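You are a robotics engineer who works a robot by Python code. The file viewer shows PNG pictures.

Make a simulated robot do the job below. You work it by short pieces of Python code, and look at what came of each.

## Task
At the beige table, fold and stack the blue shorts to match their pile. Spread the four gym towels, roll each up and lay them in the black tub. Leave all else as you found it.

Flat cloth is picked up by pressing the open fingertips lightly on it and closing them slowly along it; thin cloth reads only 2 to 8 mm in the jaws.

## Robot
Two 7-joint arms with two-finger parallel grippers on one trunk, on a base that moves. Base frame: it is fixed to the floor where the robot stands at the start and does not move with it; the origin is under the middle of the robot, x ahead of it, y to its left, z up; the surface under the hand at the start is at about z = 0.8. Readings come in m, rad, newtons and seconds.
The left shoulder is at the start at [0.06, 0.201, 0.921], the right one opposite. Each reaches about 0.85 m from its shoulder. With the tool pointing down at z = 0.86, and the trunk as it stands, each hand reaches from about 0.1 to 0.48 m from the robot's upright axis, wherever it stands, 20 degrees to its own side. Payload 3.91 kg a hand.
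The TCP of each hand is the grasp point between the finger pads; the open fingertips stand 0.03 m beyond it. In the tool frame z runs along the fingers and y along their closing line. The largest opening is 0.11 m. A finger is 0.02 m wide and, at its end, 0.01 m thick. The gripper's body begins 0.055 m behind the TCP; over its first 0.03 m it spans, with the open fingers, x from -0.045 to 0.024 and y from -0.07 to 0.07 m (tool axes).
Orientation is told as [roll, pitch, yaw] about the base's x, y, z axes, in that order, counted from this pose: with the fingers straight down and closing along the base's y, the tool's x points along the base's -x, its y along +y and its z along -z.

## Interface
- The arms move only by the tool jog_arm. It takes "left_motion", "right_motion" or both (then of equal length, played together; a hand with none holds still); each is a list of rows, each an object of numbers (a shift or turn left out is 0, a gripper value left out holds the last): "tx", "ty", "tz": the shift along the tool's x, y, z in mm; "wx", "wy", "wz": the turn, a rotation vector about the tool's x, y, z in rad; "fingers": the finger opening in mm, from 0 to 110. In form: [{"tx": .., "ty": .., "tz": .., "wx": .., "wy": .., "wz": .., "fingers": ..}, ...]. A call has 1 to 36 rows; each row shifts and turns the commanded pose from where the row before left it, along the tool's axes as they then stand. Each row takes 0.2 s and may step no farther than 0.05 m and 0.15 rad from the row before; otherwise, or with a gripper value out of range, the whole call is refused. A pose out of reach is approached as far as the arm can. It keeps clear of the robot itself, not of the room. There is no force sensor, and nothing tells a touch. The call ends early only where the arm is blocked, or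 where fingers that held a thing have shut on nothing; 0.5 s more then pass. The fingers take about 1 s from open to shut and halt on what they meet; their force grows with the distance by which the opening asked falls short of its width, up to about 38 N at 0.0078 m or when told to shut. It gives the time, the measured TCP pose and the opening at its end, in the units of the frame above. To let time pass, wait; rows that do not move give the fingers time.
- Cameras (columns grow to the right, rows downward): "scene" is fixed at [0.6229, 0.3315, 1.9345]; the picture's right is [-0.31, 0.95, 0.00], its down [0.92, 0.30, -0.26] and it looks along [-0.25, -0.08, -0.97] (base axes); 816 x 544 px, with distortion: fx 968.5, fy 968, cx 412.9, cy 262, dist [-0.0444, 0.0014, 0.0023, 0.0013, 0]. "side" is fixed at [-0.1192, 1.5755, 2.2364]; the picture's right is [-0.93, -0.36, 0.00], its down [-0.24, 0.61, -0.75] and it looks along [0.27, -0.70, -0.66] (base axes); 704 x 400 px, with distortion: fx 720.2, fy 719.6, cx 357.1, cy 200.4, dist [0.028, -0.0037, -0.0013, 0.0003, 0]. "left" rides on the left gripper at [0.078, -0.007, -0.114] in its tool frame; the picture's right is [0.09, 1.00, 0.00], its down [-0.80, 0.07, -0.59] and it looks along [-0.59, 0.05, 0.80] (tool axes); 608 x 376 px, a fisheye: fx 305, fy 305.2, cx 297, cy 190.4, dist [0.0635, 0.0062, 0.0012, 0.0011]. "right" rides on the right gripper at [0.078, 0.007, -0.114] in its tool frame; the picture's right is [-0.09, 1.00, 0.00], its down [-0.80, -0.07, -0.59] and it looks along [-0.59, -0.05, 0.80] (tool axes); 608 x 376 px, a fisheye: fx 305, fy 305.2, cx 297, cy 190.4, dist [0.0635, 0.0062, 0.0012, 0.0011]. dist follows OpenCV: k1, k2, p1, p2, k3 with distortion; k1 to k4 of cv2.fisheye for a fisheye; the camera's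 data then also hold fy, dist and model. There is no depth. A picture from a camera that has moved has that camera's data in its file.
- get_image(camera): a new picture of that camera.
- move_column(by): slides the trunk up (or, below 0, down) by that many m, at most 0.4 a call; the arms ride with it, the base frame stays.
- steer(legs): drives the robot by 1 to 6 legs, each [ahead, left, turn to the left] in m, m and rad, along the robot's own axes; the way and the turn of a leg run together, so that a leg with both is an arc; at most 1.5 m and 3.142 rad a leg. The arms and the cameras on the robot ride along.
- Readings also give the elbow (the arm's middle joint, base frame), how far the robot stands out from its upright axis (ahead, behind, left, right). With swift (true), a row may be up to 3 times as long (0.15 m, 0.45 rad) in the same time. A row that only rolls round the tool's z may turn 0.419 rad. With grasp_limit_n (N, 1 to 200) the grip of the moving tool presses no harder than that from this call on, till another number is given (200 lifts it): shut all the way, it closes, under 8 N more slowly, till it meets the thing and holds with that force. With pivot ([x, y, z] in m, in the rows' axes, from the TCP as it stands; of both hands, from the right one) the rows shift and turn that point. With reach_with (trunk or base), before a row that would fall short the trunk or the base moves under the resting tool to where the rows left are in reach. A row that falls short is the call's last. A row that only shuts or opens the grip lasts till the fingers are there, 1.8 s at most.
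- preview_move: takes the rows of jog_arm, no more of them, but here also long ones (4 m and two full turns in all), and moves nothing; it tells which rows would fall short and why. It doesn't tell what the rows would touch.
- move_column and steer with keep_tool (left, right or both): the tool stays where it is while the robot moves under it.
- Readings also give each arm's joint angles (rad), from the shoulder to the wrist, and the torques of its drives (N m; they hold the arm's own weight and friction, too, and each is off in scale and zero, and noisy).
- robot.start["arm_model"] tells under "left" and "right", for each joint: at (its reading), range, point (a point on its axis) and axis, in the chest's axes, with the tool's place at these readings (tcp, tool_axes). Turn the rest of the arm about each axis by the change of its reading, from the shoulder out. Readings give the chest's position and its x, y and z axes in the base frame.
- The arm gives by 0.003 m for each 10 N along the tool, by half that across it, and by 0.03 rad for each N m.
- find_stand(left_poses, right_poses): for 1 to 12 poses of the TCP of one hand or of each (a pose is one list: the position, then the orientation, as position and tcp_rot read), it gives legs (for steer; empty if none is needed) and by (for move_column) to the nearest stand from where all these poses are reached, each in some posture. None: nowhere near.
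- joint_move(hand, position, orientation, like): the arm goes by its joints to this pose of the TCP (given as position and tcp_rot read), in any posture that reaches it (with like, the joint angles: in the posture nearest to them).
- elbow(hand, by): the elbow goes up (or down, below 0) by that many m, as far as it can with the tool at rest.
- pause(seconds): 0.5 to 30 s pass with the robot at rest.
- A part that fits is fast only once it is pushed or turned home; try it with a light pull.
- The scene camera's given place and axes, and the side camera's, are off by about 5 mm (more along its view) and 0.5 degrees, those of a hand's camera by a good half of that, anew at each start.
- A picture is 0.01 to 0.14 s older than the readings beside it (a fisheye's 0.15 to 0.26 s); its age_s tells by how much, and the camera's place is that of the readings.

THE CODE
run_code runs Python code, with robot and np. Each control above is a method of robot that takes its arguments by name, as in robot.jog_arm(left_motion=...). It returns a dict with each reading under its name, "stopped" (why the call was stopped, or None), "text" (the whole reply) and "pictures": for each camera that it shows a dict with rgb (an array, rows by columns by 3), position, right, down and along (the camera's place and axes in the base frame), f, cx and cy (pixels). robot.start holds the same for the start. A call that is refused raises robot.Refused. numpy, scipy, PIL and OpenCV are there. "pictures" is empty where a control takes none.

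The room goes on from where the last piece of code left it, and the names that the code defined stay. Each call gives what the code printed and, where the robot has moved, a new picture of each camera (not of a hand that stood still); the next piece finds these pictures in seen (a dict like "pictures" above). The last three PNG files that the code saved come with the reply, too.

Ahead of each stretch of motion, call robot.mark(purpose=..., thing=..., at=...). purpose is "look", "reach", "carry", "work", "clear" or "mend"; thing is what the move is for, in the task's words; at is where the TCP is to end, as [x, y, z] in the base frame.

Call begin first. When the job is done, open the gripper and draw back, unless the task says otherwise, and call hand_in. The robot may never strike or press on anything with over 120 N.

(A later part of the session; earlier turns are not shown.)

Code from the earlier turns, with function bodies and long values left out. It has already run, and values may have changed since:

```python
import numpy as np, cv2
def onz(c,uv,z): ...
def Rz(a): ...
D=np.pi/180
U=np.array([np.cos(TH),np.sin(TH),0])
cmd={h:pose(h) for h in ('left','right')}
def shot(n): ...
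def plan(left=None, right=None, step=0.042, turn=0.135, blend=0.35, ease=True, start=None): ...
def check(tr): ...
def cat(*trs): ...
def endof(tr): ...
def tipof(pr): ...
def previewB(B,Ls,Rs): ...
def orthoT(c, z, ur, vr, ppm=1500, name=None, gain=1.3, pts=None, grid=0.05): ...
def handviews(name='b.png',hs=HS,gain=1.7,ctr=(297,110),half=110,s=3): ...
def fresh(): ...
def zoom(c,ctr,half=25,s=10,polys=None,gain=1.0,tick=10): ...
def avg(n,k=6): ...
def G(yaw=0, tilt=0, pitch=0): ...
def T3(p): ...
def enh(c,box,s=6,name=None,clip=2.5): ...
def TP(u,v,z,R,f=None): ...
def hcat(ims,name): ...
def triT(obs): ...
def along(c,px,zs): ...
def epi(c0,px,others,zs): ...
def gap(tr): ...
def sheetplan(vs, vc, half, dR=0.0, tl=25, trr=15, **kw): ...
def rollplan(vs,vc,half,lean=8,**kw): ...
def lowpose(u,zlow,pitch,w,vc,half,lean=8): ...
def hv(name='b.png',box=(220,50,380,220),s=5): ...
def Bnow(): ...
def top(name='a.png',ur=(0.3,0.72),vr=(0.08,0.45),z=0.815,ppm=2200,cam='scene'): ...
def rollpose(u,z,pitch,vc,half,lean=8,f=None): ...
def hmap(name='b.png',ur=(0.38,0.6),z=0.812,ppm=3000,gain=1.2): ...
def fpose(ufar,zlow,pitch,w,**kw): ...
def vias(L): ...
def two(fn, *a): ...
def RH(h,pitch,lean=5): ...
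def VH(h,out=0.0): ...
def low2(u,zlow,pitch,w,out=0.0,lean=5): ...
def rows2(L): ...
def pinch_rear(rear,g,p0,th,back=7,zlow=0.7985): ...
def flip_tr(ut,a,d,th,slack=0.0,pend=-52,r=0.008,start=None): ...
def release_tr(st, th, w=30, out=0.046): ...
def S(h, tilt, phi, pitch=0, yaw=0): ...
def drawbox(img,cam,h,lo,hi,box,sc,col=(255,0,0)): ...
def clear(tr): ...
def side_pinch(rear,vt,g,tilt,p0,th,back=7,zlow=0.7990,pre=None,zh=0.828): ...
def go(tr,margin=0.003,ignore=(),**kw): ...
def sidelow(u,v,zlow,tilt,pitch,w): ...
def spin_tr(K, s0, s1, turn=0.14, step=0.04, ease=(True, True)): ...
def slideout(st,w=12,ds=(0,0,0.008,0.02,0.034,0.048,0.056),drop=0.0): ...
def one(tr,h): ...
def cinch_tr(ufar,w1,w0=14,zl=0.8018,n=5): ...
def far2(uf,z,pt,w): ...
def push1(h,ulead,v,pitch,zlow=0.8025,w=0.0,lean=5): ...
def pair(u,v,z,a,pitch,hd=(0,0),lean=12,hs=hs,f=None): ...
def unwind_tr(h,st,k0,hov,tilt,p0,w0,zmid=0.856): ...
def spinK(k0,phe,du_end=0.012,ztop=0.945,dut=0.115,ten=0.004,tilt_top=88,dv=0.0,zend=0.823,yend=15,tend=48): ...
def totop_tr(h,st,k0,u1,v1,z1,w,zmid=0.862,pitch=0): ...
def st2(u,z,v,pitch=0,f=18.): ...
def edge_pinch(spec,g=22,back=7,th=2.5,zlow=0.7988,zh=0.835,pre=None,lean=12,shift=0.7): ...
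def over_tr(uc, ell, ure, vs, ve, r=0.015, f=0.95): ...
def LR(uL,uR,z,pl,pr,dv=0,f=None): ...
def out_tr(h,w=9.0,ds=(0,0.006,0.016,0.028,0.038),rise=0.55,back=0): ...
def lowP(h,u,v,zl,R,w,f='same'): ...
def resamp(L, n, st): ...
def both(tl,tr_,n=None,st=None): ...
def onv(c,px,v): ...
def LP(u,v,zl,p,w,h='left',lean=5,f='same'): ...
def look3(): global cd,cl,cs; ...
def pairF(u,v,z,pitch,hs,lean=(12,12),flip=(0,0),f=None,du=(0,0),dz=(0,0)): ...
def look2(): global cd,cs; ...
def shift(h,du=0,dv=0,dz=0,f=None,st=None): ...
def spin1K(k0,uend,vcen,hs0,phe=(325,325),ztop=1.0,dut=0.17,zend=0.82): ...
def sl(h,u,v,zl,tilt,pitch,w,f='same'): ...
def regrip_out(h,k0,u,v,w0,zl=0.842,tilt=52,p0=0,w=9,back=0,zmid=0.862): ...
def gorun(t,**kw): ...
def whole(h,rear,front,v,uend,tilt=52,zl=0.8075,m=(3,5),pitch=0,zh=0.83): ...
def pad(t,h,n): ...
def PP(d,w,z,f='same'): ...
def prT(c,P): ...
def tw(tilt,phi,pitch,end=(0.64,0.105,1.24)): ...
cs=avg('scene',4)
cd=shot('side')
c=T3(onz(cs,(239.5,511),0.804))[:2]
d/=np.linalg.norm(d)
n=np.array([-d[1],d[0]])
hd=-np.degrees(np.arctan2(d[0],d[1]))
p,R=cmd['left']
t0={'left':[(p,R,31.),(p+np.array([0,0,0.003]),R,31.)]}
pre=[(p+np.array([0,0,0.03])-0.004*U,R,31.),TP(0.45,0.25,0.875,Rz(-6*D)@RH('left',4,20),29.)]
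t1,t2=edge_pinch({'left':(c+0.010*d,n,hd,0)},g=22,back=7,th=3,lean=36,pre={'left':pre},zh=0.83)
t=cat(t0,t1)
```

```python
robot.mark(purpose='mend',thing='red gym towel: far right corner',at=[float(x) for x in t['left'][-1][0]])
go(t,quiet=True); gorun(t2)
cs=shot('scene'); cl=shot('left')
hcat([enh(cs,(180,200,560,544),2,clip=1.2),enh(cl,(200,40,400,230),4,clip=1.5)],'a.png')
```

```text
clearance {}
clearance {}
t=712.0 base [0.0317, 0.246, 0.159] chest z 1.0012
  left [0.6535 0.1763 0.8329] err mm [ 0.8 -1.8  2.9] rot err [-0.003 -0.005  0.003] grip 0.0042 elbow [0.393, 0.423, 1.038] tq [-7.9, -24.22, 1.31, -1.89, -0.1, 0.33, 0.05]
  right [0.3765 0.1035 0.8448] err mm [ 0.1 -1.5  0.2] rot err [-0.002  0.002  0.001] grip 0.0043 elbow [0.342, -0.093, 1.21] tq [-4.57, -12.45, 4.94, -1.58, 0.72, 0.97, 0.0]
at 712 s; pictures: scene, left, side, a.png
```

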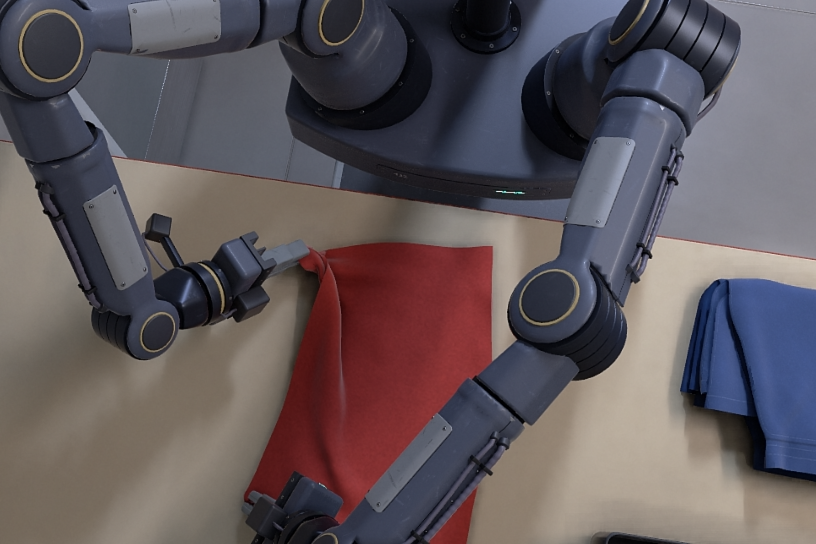

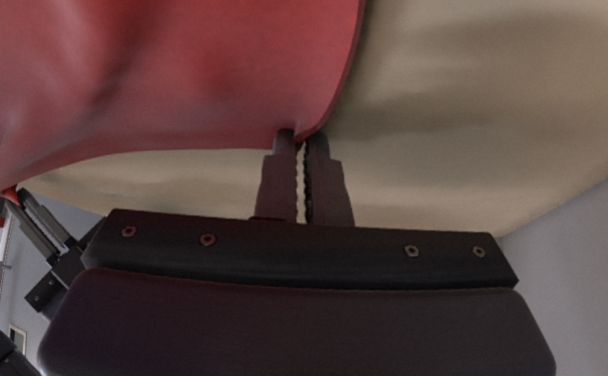

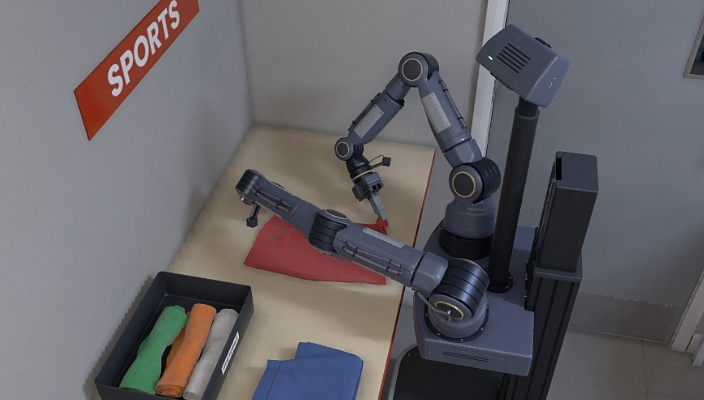

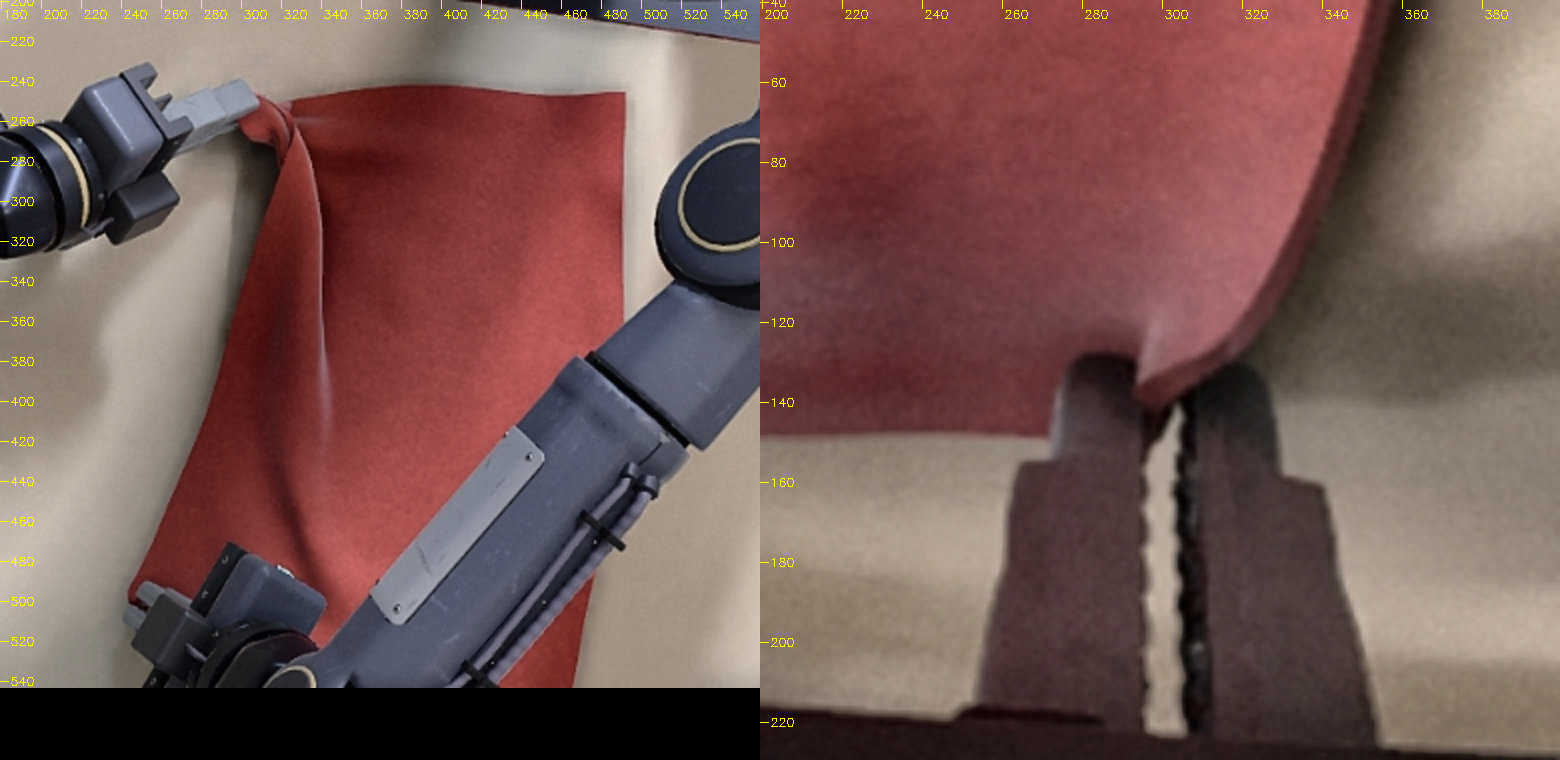

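```python
t={'left':[shift('left',du=0.002,dz=0.007),shift('left',du=0.009,dz=0.011),shift('left',du=0.016,dv=-0.001,dz=0.012),shift('left',du=0.022,dv=-0.002,dz=0.012)]}
robot.mark(purpose='mend',thing='red gym towel: pull the caught fold out',at=[float(x) for x in t['left'][-1][0]])
gorun(t)
cs=avg('scene',3); cl=shot('left')
hcat([enh(cs,(270,220,380,340),7,clip=2),enh(cl,(200,40,400,230),4,clip=1.5)],'a.png')
```

```text
clearance {}
NOT RUN: left hand would fall short: row 3, 4 (row 3: joint 4 at its end (1 is at the shoulder); short by 0.004 m and 0.0 rad; no clear posture reaches the last pose from here; it does with the base 0.1 m ahead and 0.0 to the left; it does with the tool turned by [0.297, -0.367, 0.209] rad about the base axes; with reach_with the robot looks for a place from which the rows are in reach)
Traceback (most recent call last):
  File "code233", line 3, in <module>
    gorun(t)
    ~~~~~^^^
  File "code168", line 2, in gorun
    try: go(t,**kw); return True
         ~~^^^^^^^^
  File "code82", line 11, in go
    return run(tr,**kw)
  File "code13", line 58, in run
    if 'every row is in reach' not in t: print('NOT RUN:',t); raise RuntimeError('preview')
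                                                              ^^^^^^^^^^^^^^^^^^^^^^^^^^^^^
RuntimeError: preview
at 712 s; pictures: scene, side
```

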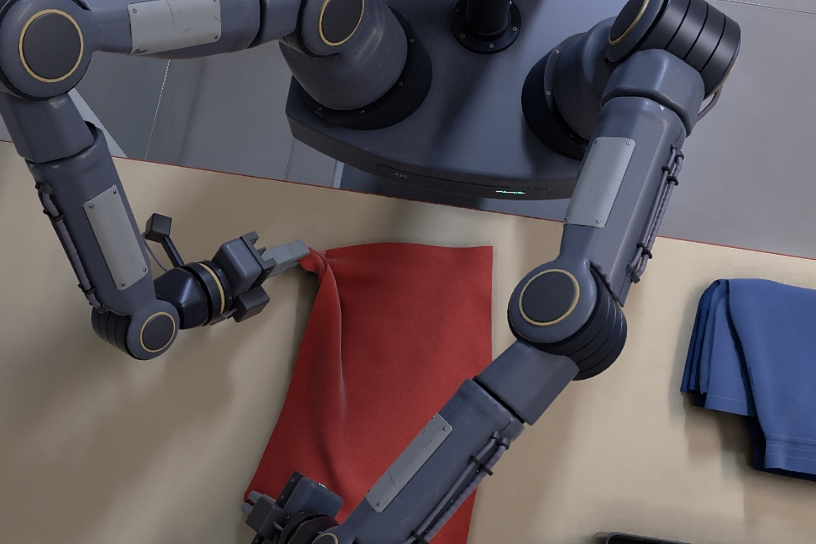

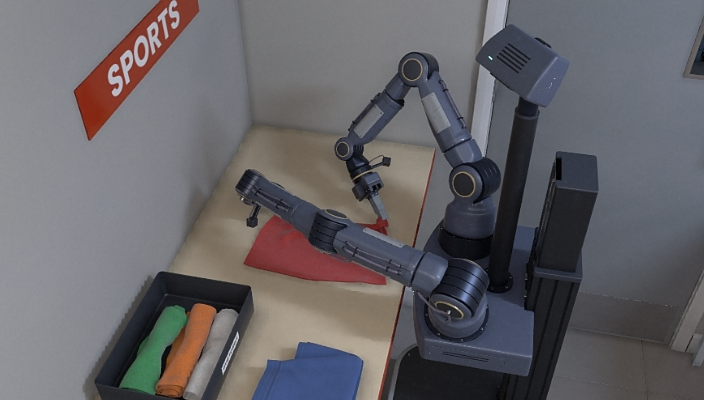

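```python
P0=T3(tipof(cmd['left'])); print(P0)
def LQ(du,dv,dz,hd_,pt=0,f=None): return TP(P0[0]+du,P0[1]+dv,P0[2]+dz,Rz(hd_*D)@RH('left',pt,36),f)
t={'left':[LQ(0.002,0,0.007,-19),LQ(0.009,0,0.011,-13),LQ(0.016,-0.001,0.012,-7),LQ(0.022,-0.002,0.012,-3)]}
robot.mark(purpose='mend',thing='red gym towel: pull the caught fold out',at=[float(x) for x in t['left'][-1][0]])
gorun(t)
cs=avg('scene',3); cl=shot('left')
hcat([enh(cs,(270,220,380,340),7,clip=2),enh(cl,(200,40,400,230),4,clip=1.5)],'a.png')
```

```text
[0.6661 0.0574 0.8058]
clearance {}
t=714.2 base [0.0316, 0.246, 0.159] chest z 1.0012
  left [0.669  0.1799 0.8417] err mm [-0.1 -0.  -0.3] rot err [-0.002 -0.002 -0.003] grip 0.0035 elbow [0.389, 0.454, 1.072] tq [-8.89, -28.43, 3.75, -4.78, 0.51, -0.34, 0.02]
  right [0.3768 0.1034 0.8443] err mm [ 0.4 -1.6 -0.3] rot err [-0.002  0.002  0.001] grip 0.0043 elbow [0.342, -0.093, 1.21] tq [-4.55, -11.95, 4.85, -1.39, 0.61, 1.24, -0.04]
at 714 s; pictures: scene, left, side, a.png
```

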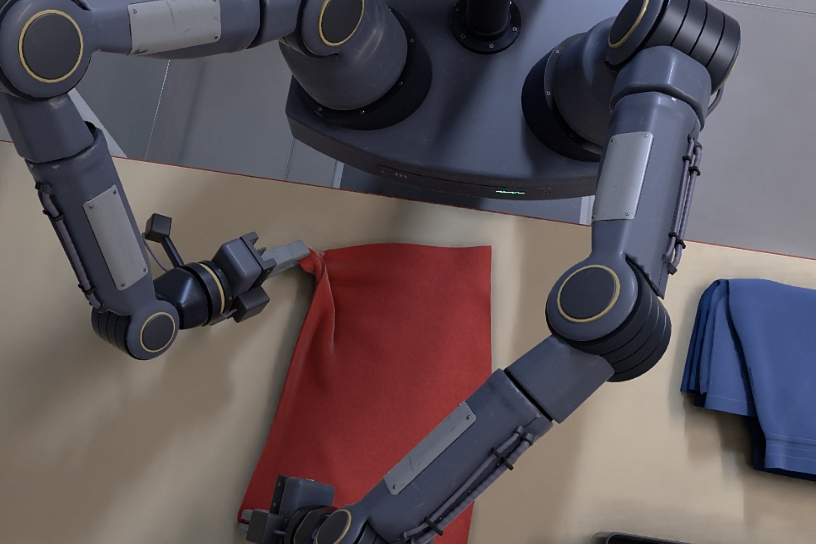

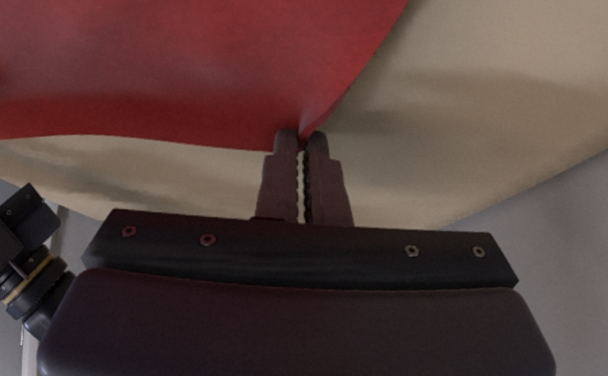

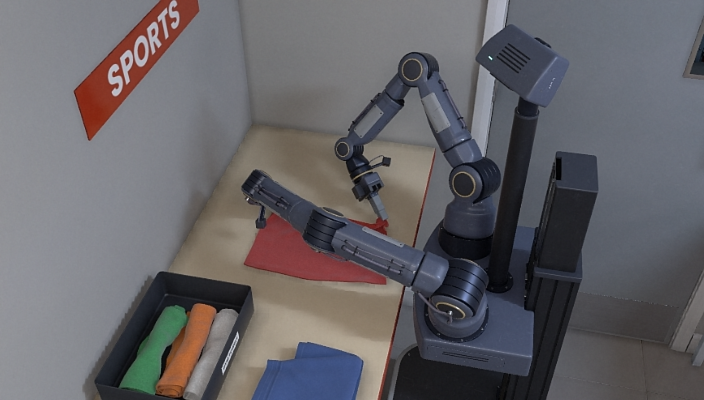

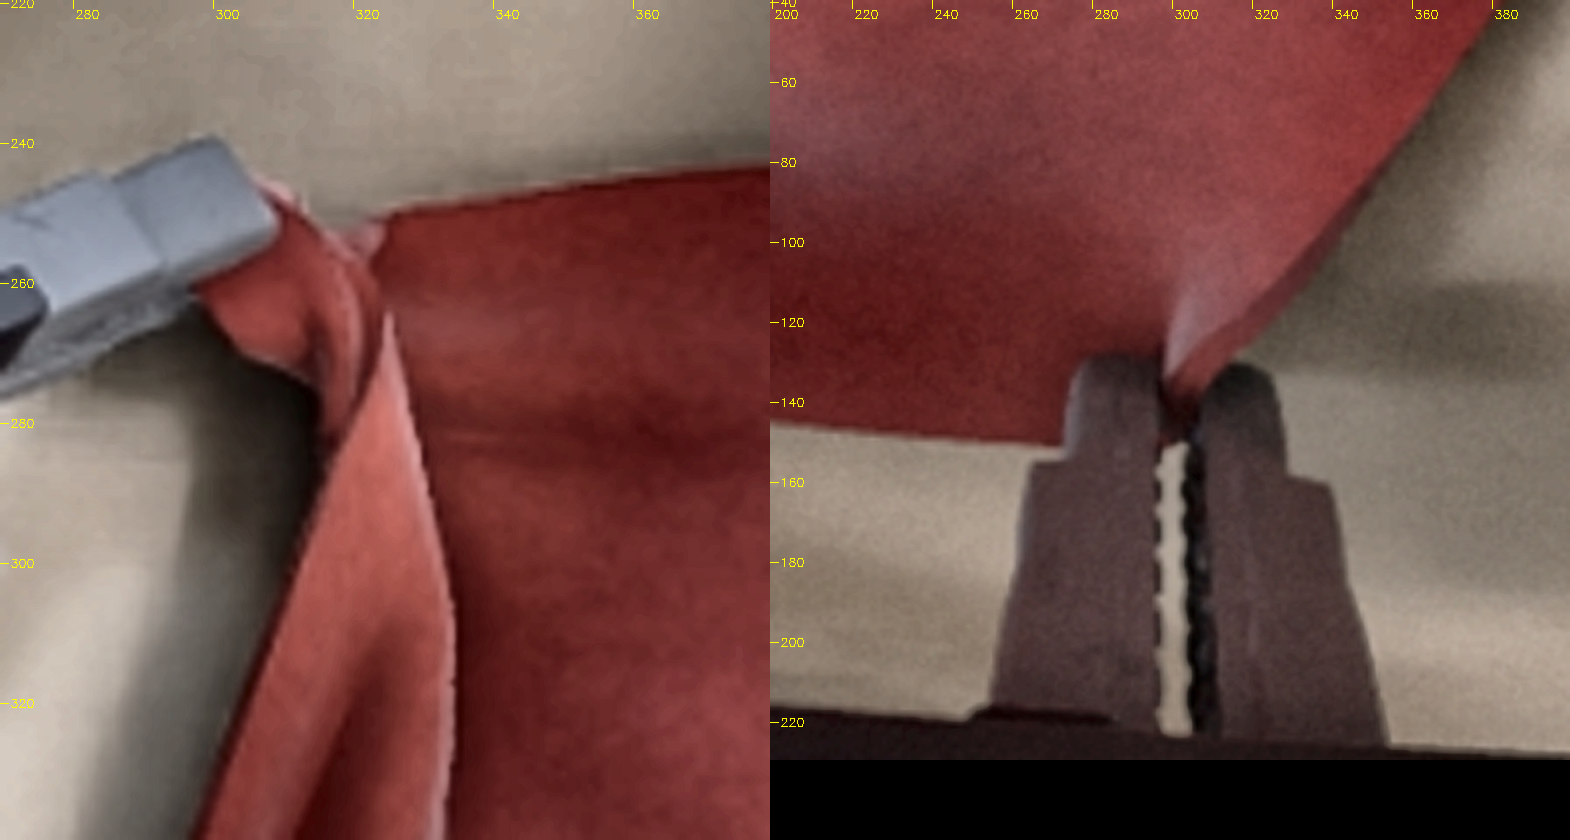

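```python
t={'left':[LQ(0.028,-0.002,0.012,0,1),LQ(0.035,-0.002,0.012,2,3),LQ(0.042,-0.002,0.012,3,5)]}
robot.mark(purpose='mend',thing='red gym towel: pull the caught fold out',at=[float(x) for x in t['left'][-1][0]])
gorun(t)
cs=avg('scene',3); cl=shot('left')
hcat([enh(cs,(270,220,380,340),7,clip=2),enh(cl,(200,40,400,230),4,clip=1.5)],'a.png')
```

```text
clearance {}
t=715.2 base [0.0316, 0.246, 0.159] chest z 1.0012
  left [0.6826 0.1809 0.8415] err mm [-2.4 -1.4 -0.4] rot err [ 0.003  0.01  -0.008] grip 0.0039 elbow [0.387, 0.457, 1.084] tq [-7.93, -30.48, 3.36, -7.12, 0.04, -1.09, 0.02]
  right [0.3784 0.1033 0.8444] err mm [ 2.  -1.7 -0.2] rot err [-0.002 -0.003 -0.006] grip 0.0043 elbow [0.341, -0.093, 1.211] tq [-4.49, -11.87, 4.74, 0.11, 0.31, 2.13, -0.12]
at 715 s; pictures: scene, left, side, a.png
```

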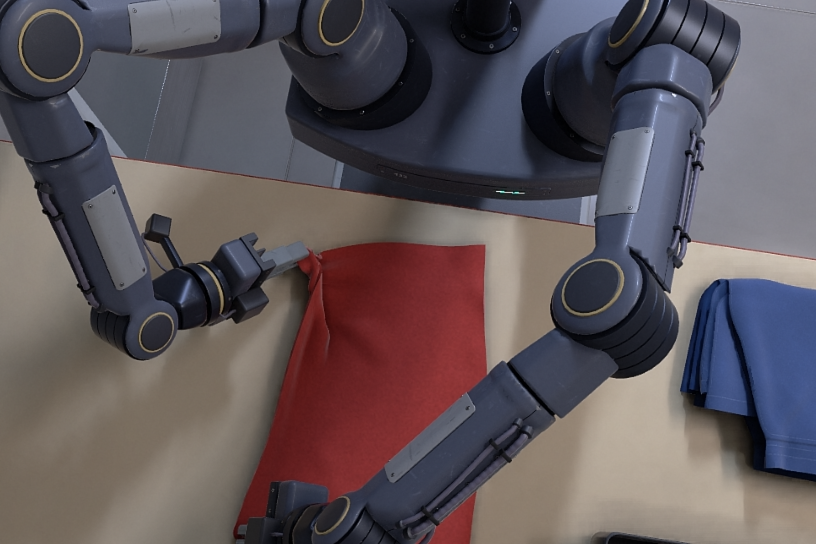

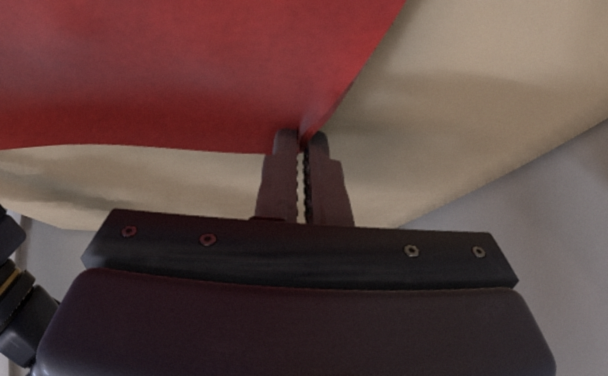

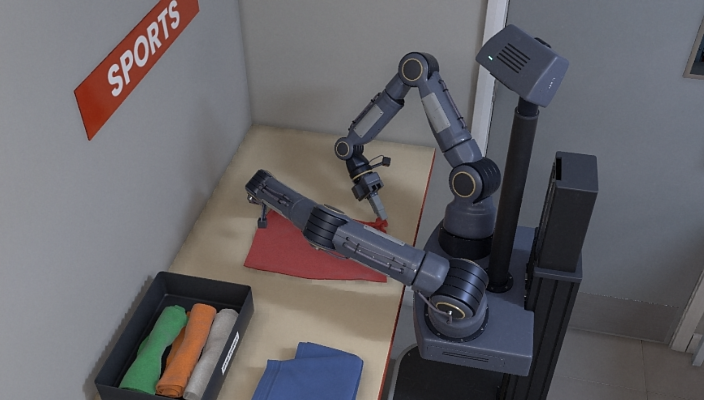

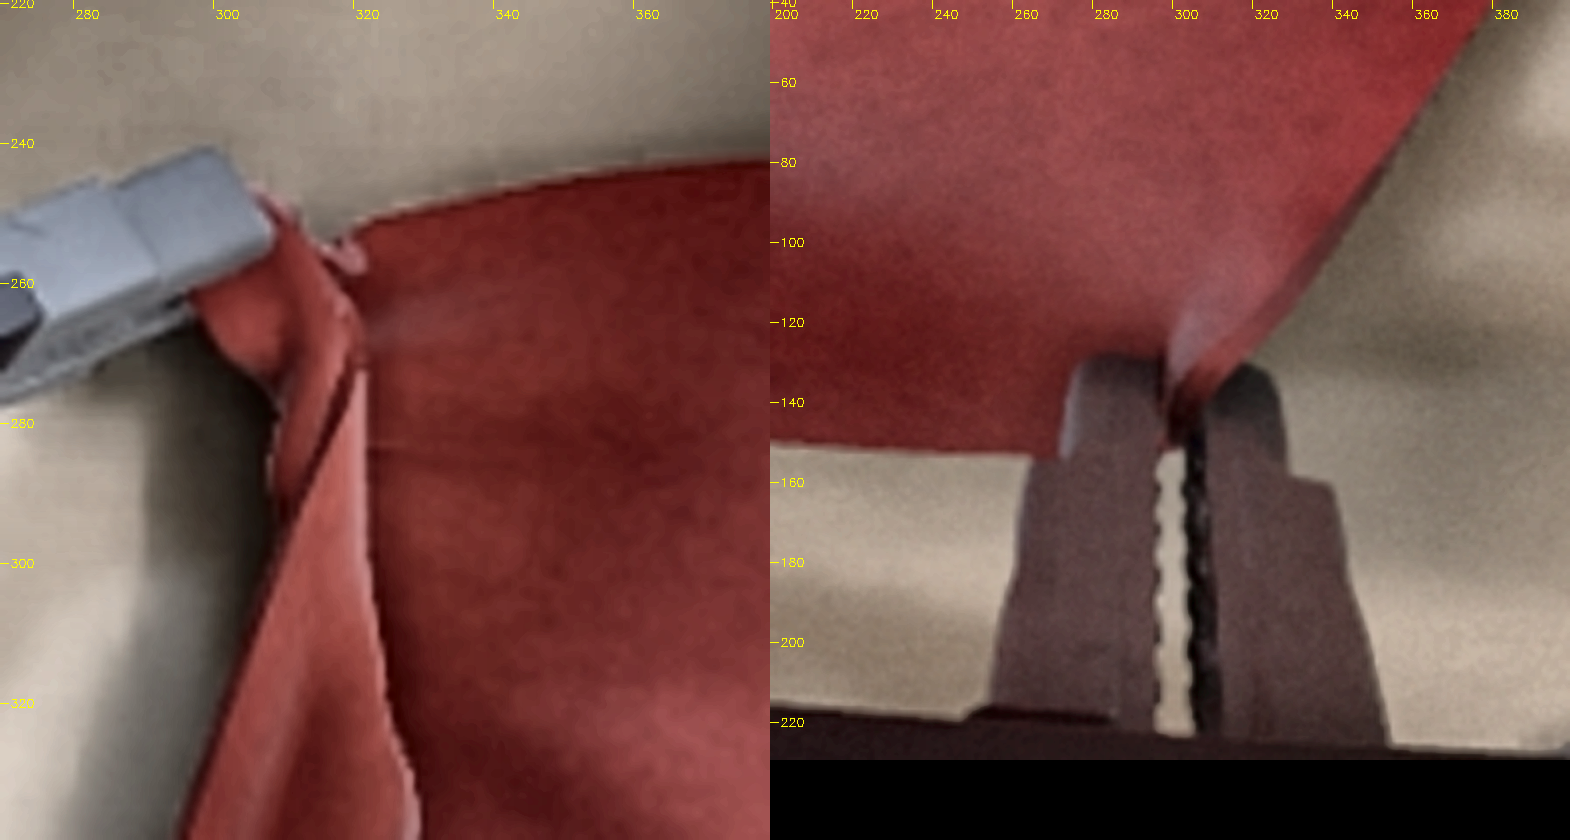

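```python
t={'right':[shift('right',du=-0.006,dv=-0.001),shift('right',du=-0.014,dv=-0.003),shift('right',du=-0.022,dv=-0.005)]}
robot.mark(purpose='mend',thing='red gym towel: pull the caught fold out',at=[float(x) for x in t['right'][-1][0]])
gorun(t)
cs=avg('scene',3); cl=shot('left')
hcat([enh(cs,(270,200,380,320),7,clip=2),enh(cl,(200,40,400,230),4,clip=1.5)],'a.png')
```

```text
clearance {('right', 'table'): (0.025, 0)}
t=716.4 base [0.0316, 0.246, 0.159] chest z 1.0012
  left [0.679  0.1793 0.8412] err mm [-6.  -3.  -0.7] rot err [-0.     0.021 -0.021] grip 0.0025 elbow [0.387, 0.457, 1.084] tq [-3.93, -33.25, 2.8, -10.42, -0.77, -2.55, 0.0]
  right [0.3617 0.0947 0.845 ] err mm [ 6.3 -1.9  0.4] rot err [-0.004 -0.014 -0.02 ] grip 0.0043 elbow [0.329, -0.099, 1.219] tq [-3.99, -9.9, 3.76, 3.61, -0.83, 4.37, -0.23]
at 716 s; pictures: scene, right, left, side, a.png
```

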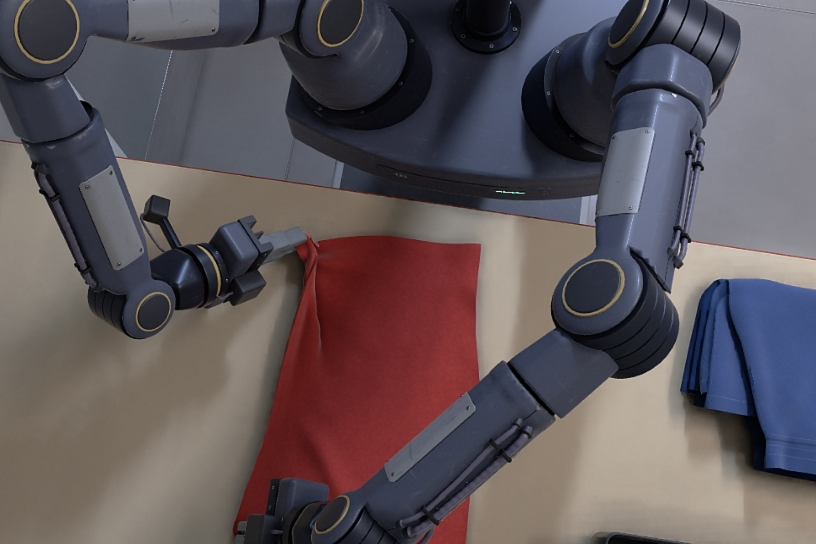

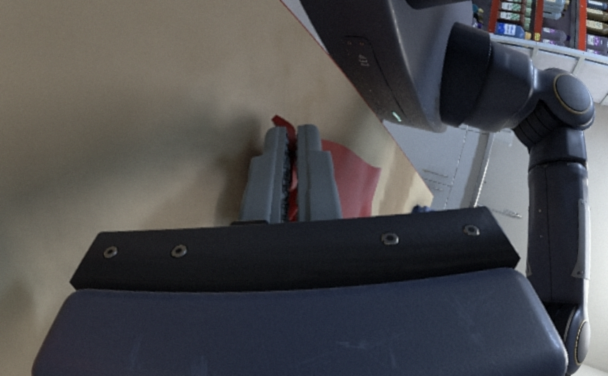

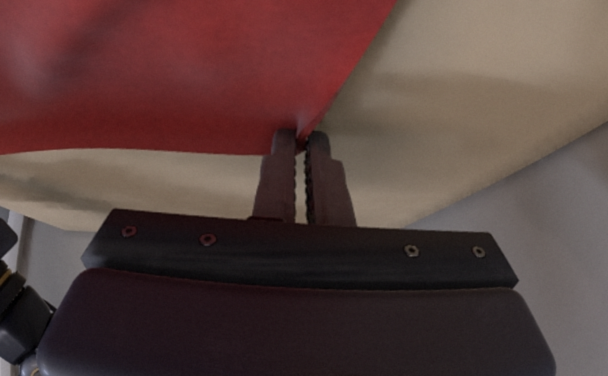

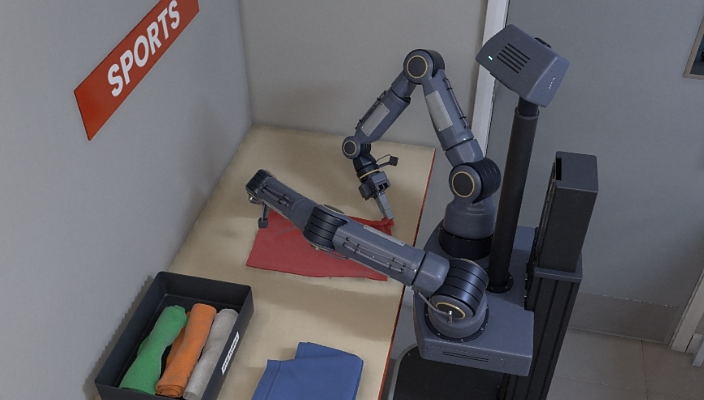

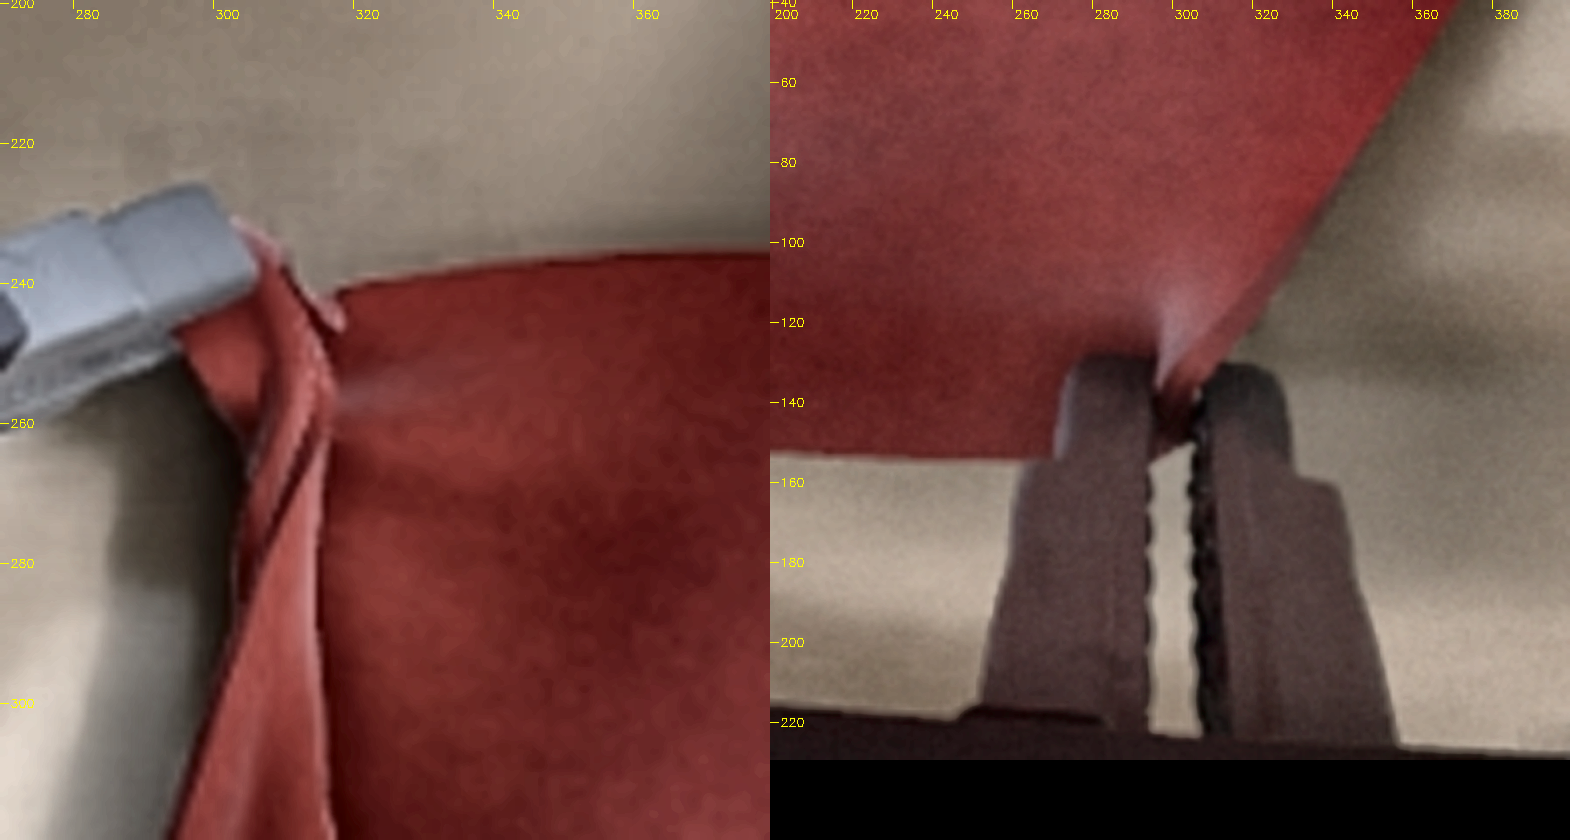

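```python
print(T3(tipof(cmd['right'])))
t0={'right':[shift('right',du=0.008,dz=-0.002),shift('right',du=0.018,dv=-0.002,dz=-0.005),shift('right',du=0.020,dv=-0.004,dz=-0.006),shift('right',du=0.020,dv=-0.004,dz=-0.006,f=18.),
             shift('right',du=0.019,dv=-0.014,dz=-0.005),shift('right',du=0.018,dv=-0.028,dz=-0.001)]}
u0,v0,z0=T3(tipof(endof(t0)['right']))
t1=spin_tr({'right':[(0,92,54,0,-45,u0,v0,z0),(1,50,53,1,-22,0.365,0.008,0.84),(2,0,52,3,0,0.355,0.015,0.84)]},0,2,turn=0.2,ease=(False,True))
t1={'right':[(p,R,31.) for p,R,_ in t1['right']]}
t=cat(t0,t1); print(len(t['right']),check(t),clear(t))
robot.mark(purpose='clear',thing='red gym towel: near right corner',at=[float(x) for x in t['right'][-1][0]])
gorun(t,swift=True)
cs=avg('scene',3); cr=avg('right',3)
hcat([enh(cs,(270,200,380,320),7,clip=2),enh(cr,(200,20,440,230),4,clip=1.5)],'a.png')
```

```text
[0.349 0.057 0.827]
14 every row is in reach {('right', 'table'): (0.019, 2)}
clearance {('right', 'table'): (0.019, 2)}
t=720.2 base [0.0316, 0.246, 0.159] chest z 1.0012
  left [0.6849 0.1818 0.8424] err mm [-0.1 -0.5  0.5] rot err [ 0.001 -0.    -0.006] grip 0.0024 elbow [0.387, 0.457, 1.084] tq [-9.23, -28.4, 3.98, -4.61, 0.45, -0.31, 0.0]
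  right [0.3509 0.0458 0.8583] err mm [-0.1 -1.  -0.1] rot err [-0.004 -0.002  0.003] grip 0.0314 elbow [0.204, -0.159, 1.248] tq [-1.42, -9.66, 3.83, -1.19, 0.72, 0.73, 0.07]
at 720 s; pictures: scene, right, left, side, a.png
```

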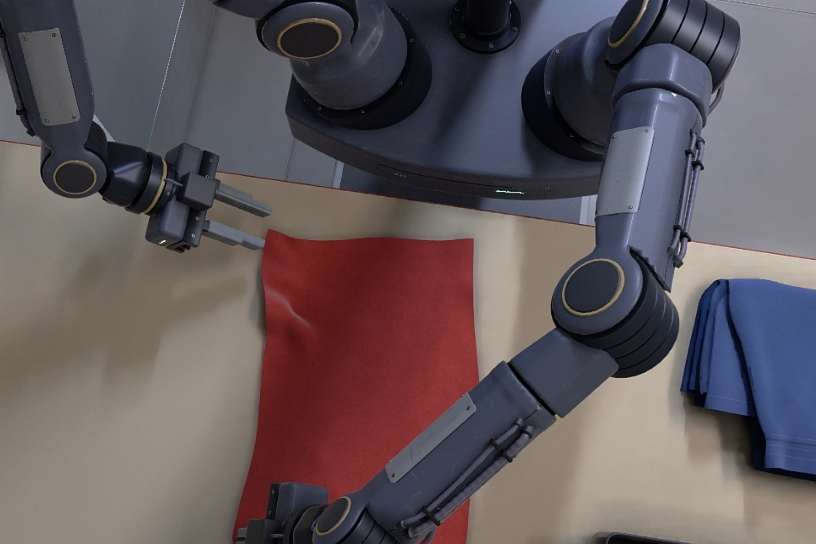

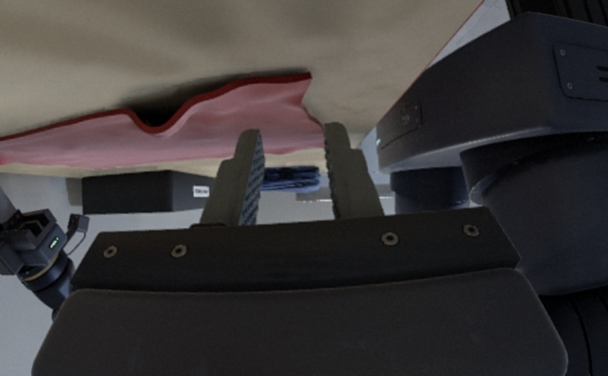

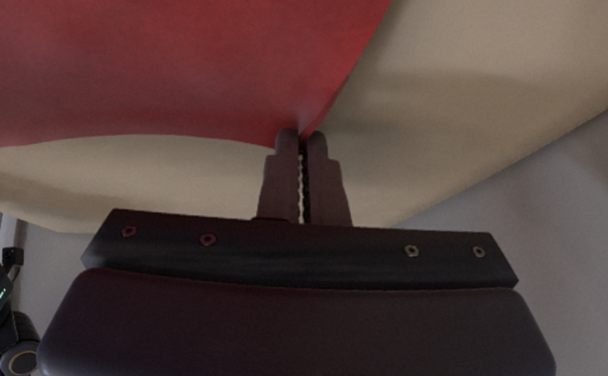

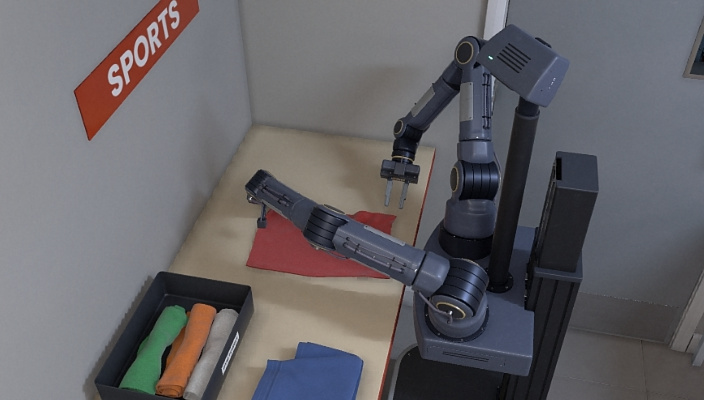

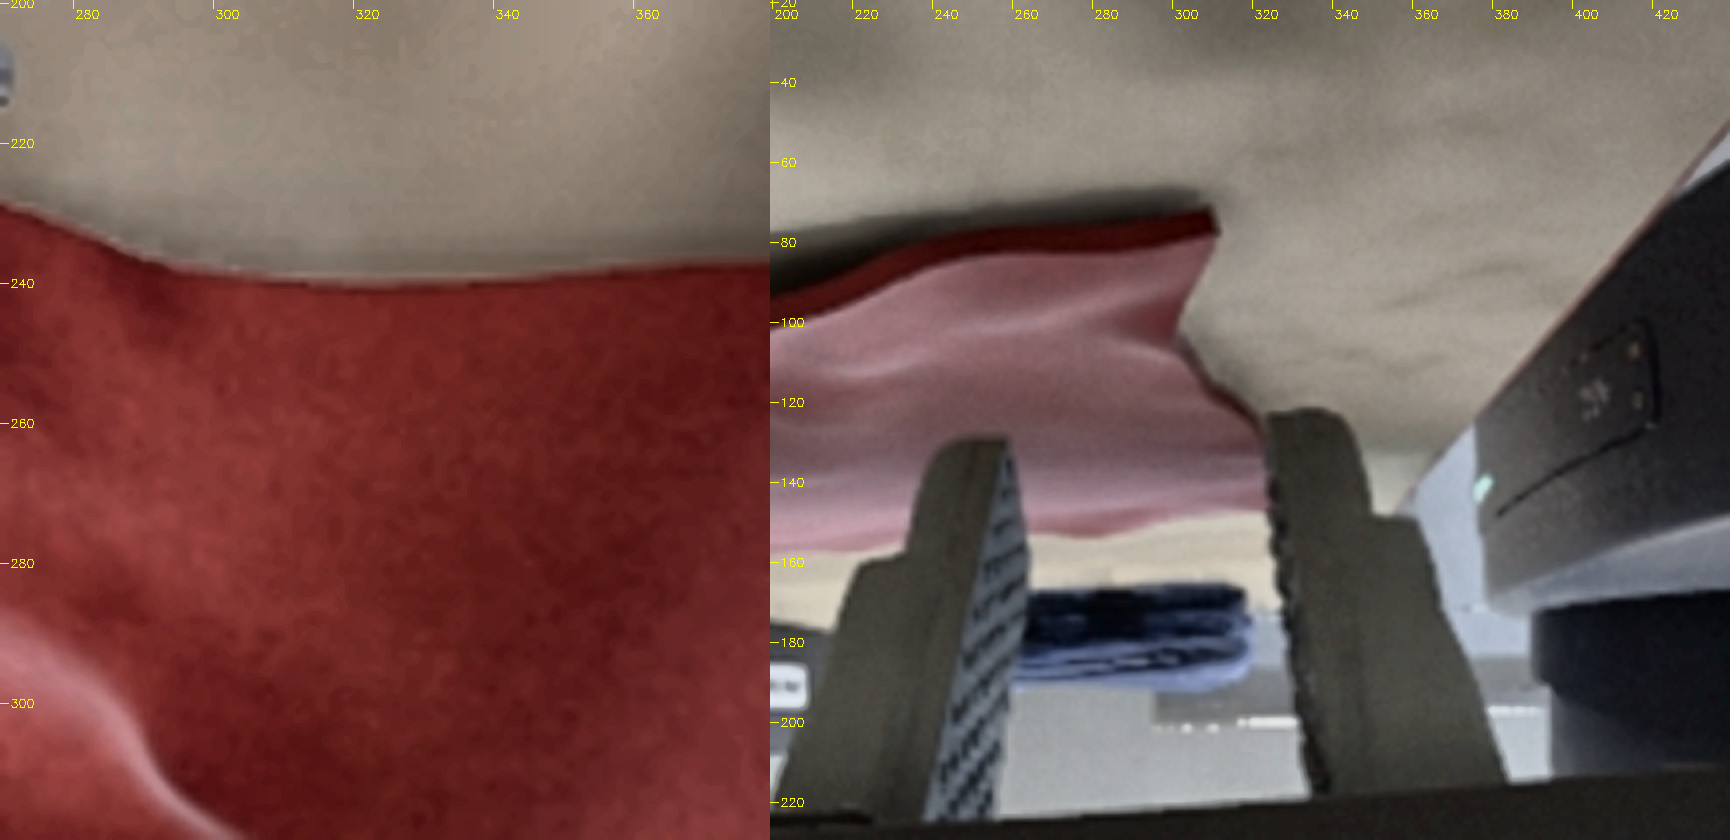

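```python
cd=avg('side',4)
hcat([orthoT(cs,0.804,(0.28,0.80),(-0.04,0.36),1700,None,gain=1.2),orthoT(cd,0.804,(0.28,0.80),(-0.04,0.36),1700,None,gain=1.2)],'a.png') if isinstance(orthoT(cs,0.804,(0.28,0.80),(-0.04,0.36),1700,None,gain=1.2),np.ndarray) else (orthoT(cs,0.804,(0.28,0.80),(-0.04,0.36),1700,'a.png',gain=1.2),orthoT(cd,0.804,(0.28,0.80),(-0.04,0.36),1700,'b.png',gain=1.2))
print(T3(tipof(cmd['left'])))
```

```text
[0.7081 0.0554 0.8178]
at 720 s; pictures: a.png
```

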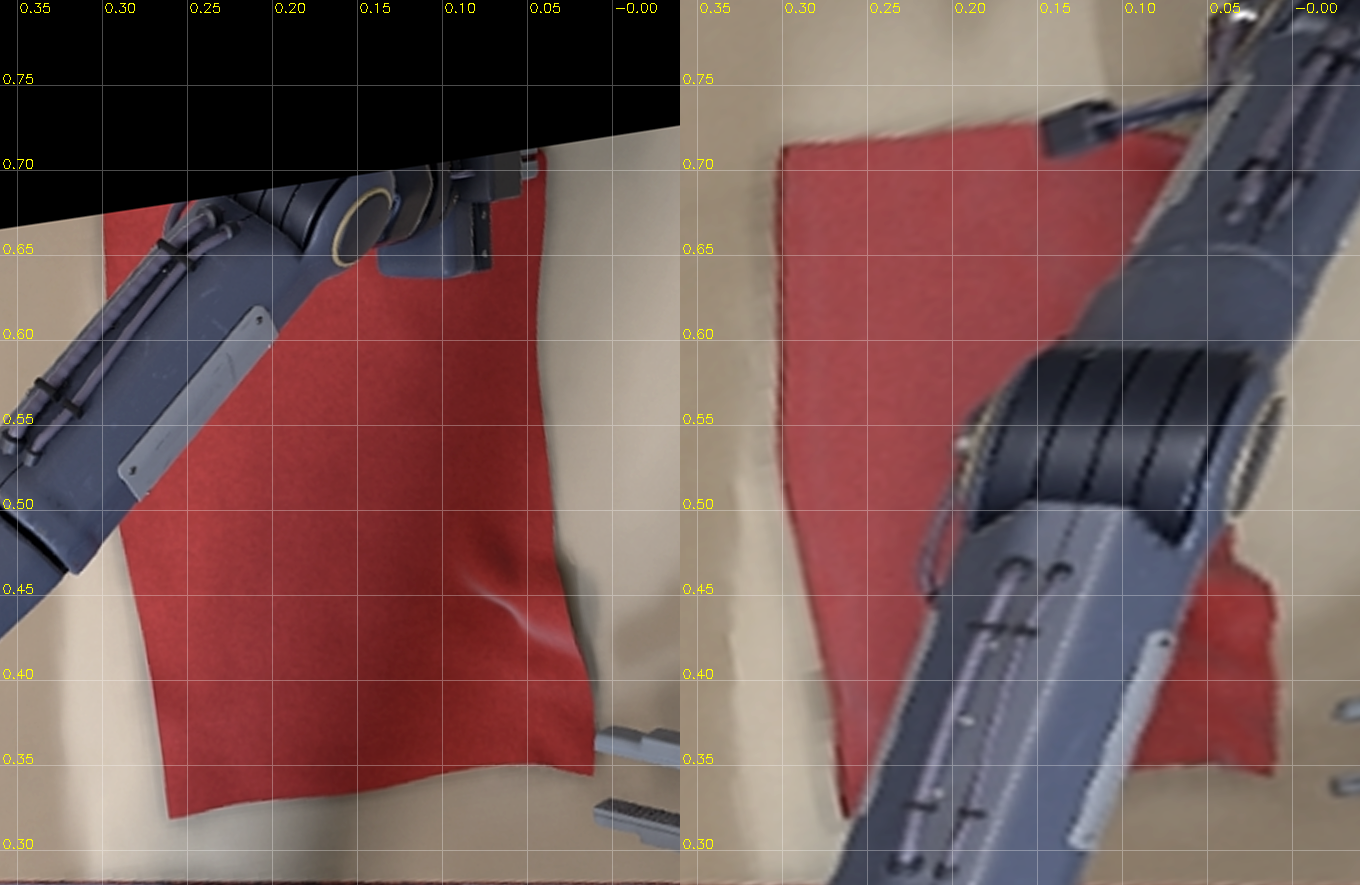

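```python
t0={'left':[LQ(0.048,0.0,0.011,4,6),LQ(0.057,0.003,0.009,5,9),LQ(0.064,0.006,0.006,6,11),LQ(0.064,0.006,0.006,6,11,30.),LQ(0.065,0.008,0.012,6,11)]}
YAW=[0,0]
hov=sl('left',0.33,0.240,0.828,53,3,31)
t1=plan(left=[LQ(0.060,0.02,0.045,5,9,31.),TP(0.55,0.17,0.875,S('left',45,0,4),31.),TP(0.36,0.235,0.855,S('left',52,0,3),31.),hov],start=endof(t0))
t=cat(t0,t1); print(len(t['left']),check(t),clear(t))
# will the pinch and first spin be in reach from here?
st0=dict(cmd)
a,b,ue=side_pinch([0.321,0.347],[0.238,0.035],26,53,3,3,back=6,zlow=0.799,zh=0.815)
```

```text
18 every row is in reach {}
at 720 s; pictures: scene, side
```

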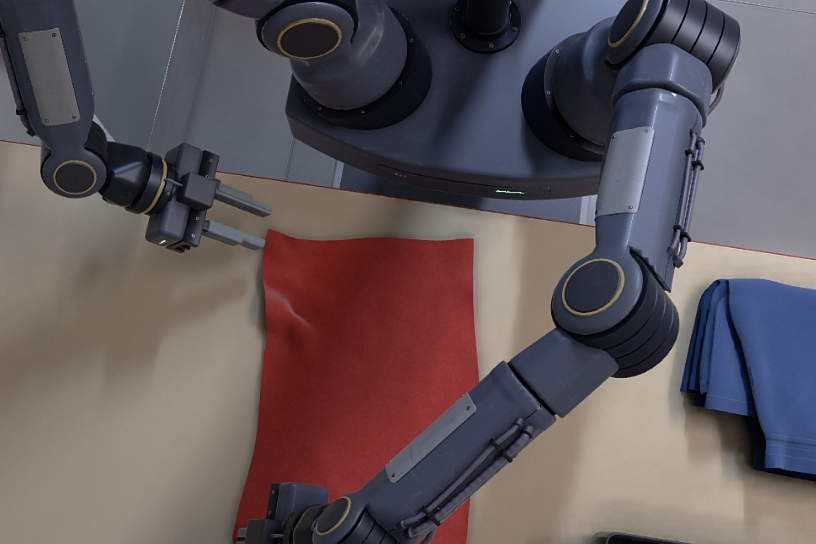

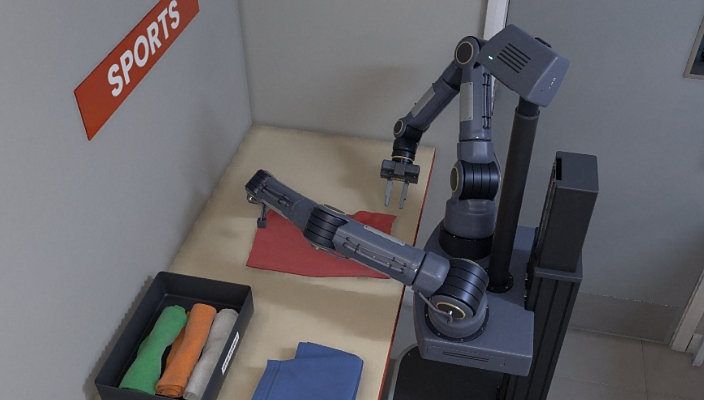

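```python
robot.mark(purpose='work',thing='red gym towel: spread it out',at=[float(x) for x in t0['left'][2][0]])
gorun(t0,quiet=True)
robot.mark(purpose='reach',thing='red gym towel: near edge',at=[float(x) for x in t1['left'][-1][0]])
gorun(t1)
cs=avg('scene',3); cd=avg('side',3); cr=shot('right'); cl=shot('left')
hcat([orthoT(cs,0.804,(0.28,0.80),(-0.04,0.36),1700,None,gain=1.2),orthoT(cd,0.804,(0.28,0.80),(-0.04,0.36),1700,None,gain=1.2)],'a.png')
hcat([orthoT(cl,0.804,(0.29,0.41),(0.18,0.30),5000,None,gain=1.3,grid=0.02),orthoT(cr,0.804,(0.29,0.41),(-0.02,0.10),5000,None,gain=1.3,grid=0.02)],'b.png')
```

```text
clearance {}
clearance {}
t=725.3 base [0.0316, 0.246, 0.159] chest z 1.0013
  left [0.2837 0.3125 0.856 ] err mm [-0.   0.3  0.8] rot err [ 0.     0.001 -0.003] grip 0.0304 elbow [0.195, 0.718, 1.165] tq [-4.56, -13.83, 3.82, -0.28, 0.14, -0.1, 0.04]
  right [0.3511 0.0461 0.8583] err mm [ 0.1 -0.7 -0.1] rot err [-0.005  0.001  0.001] grip 0.0314 elbow [0.205, -0.16, 1.247] tq [-1.87, -9.84, 4.47, -1.26, 0.74, 0.79, 0.05]
at 725 s; pictures: scene, left, side, a.png, b.png
```

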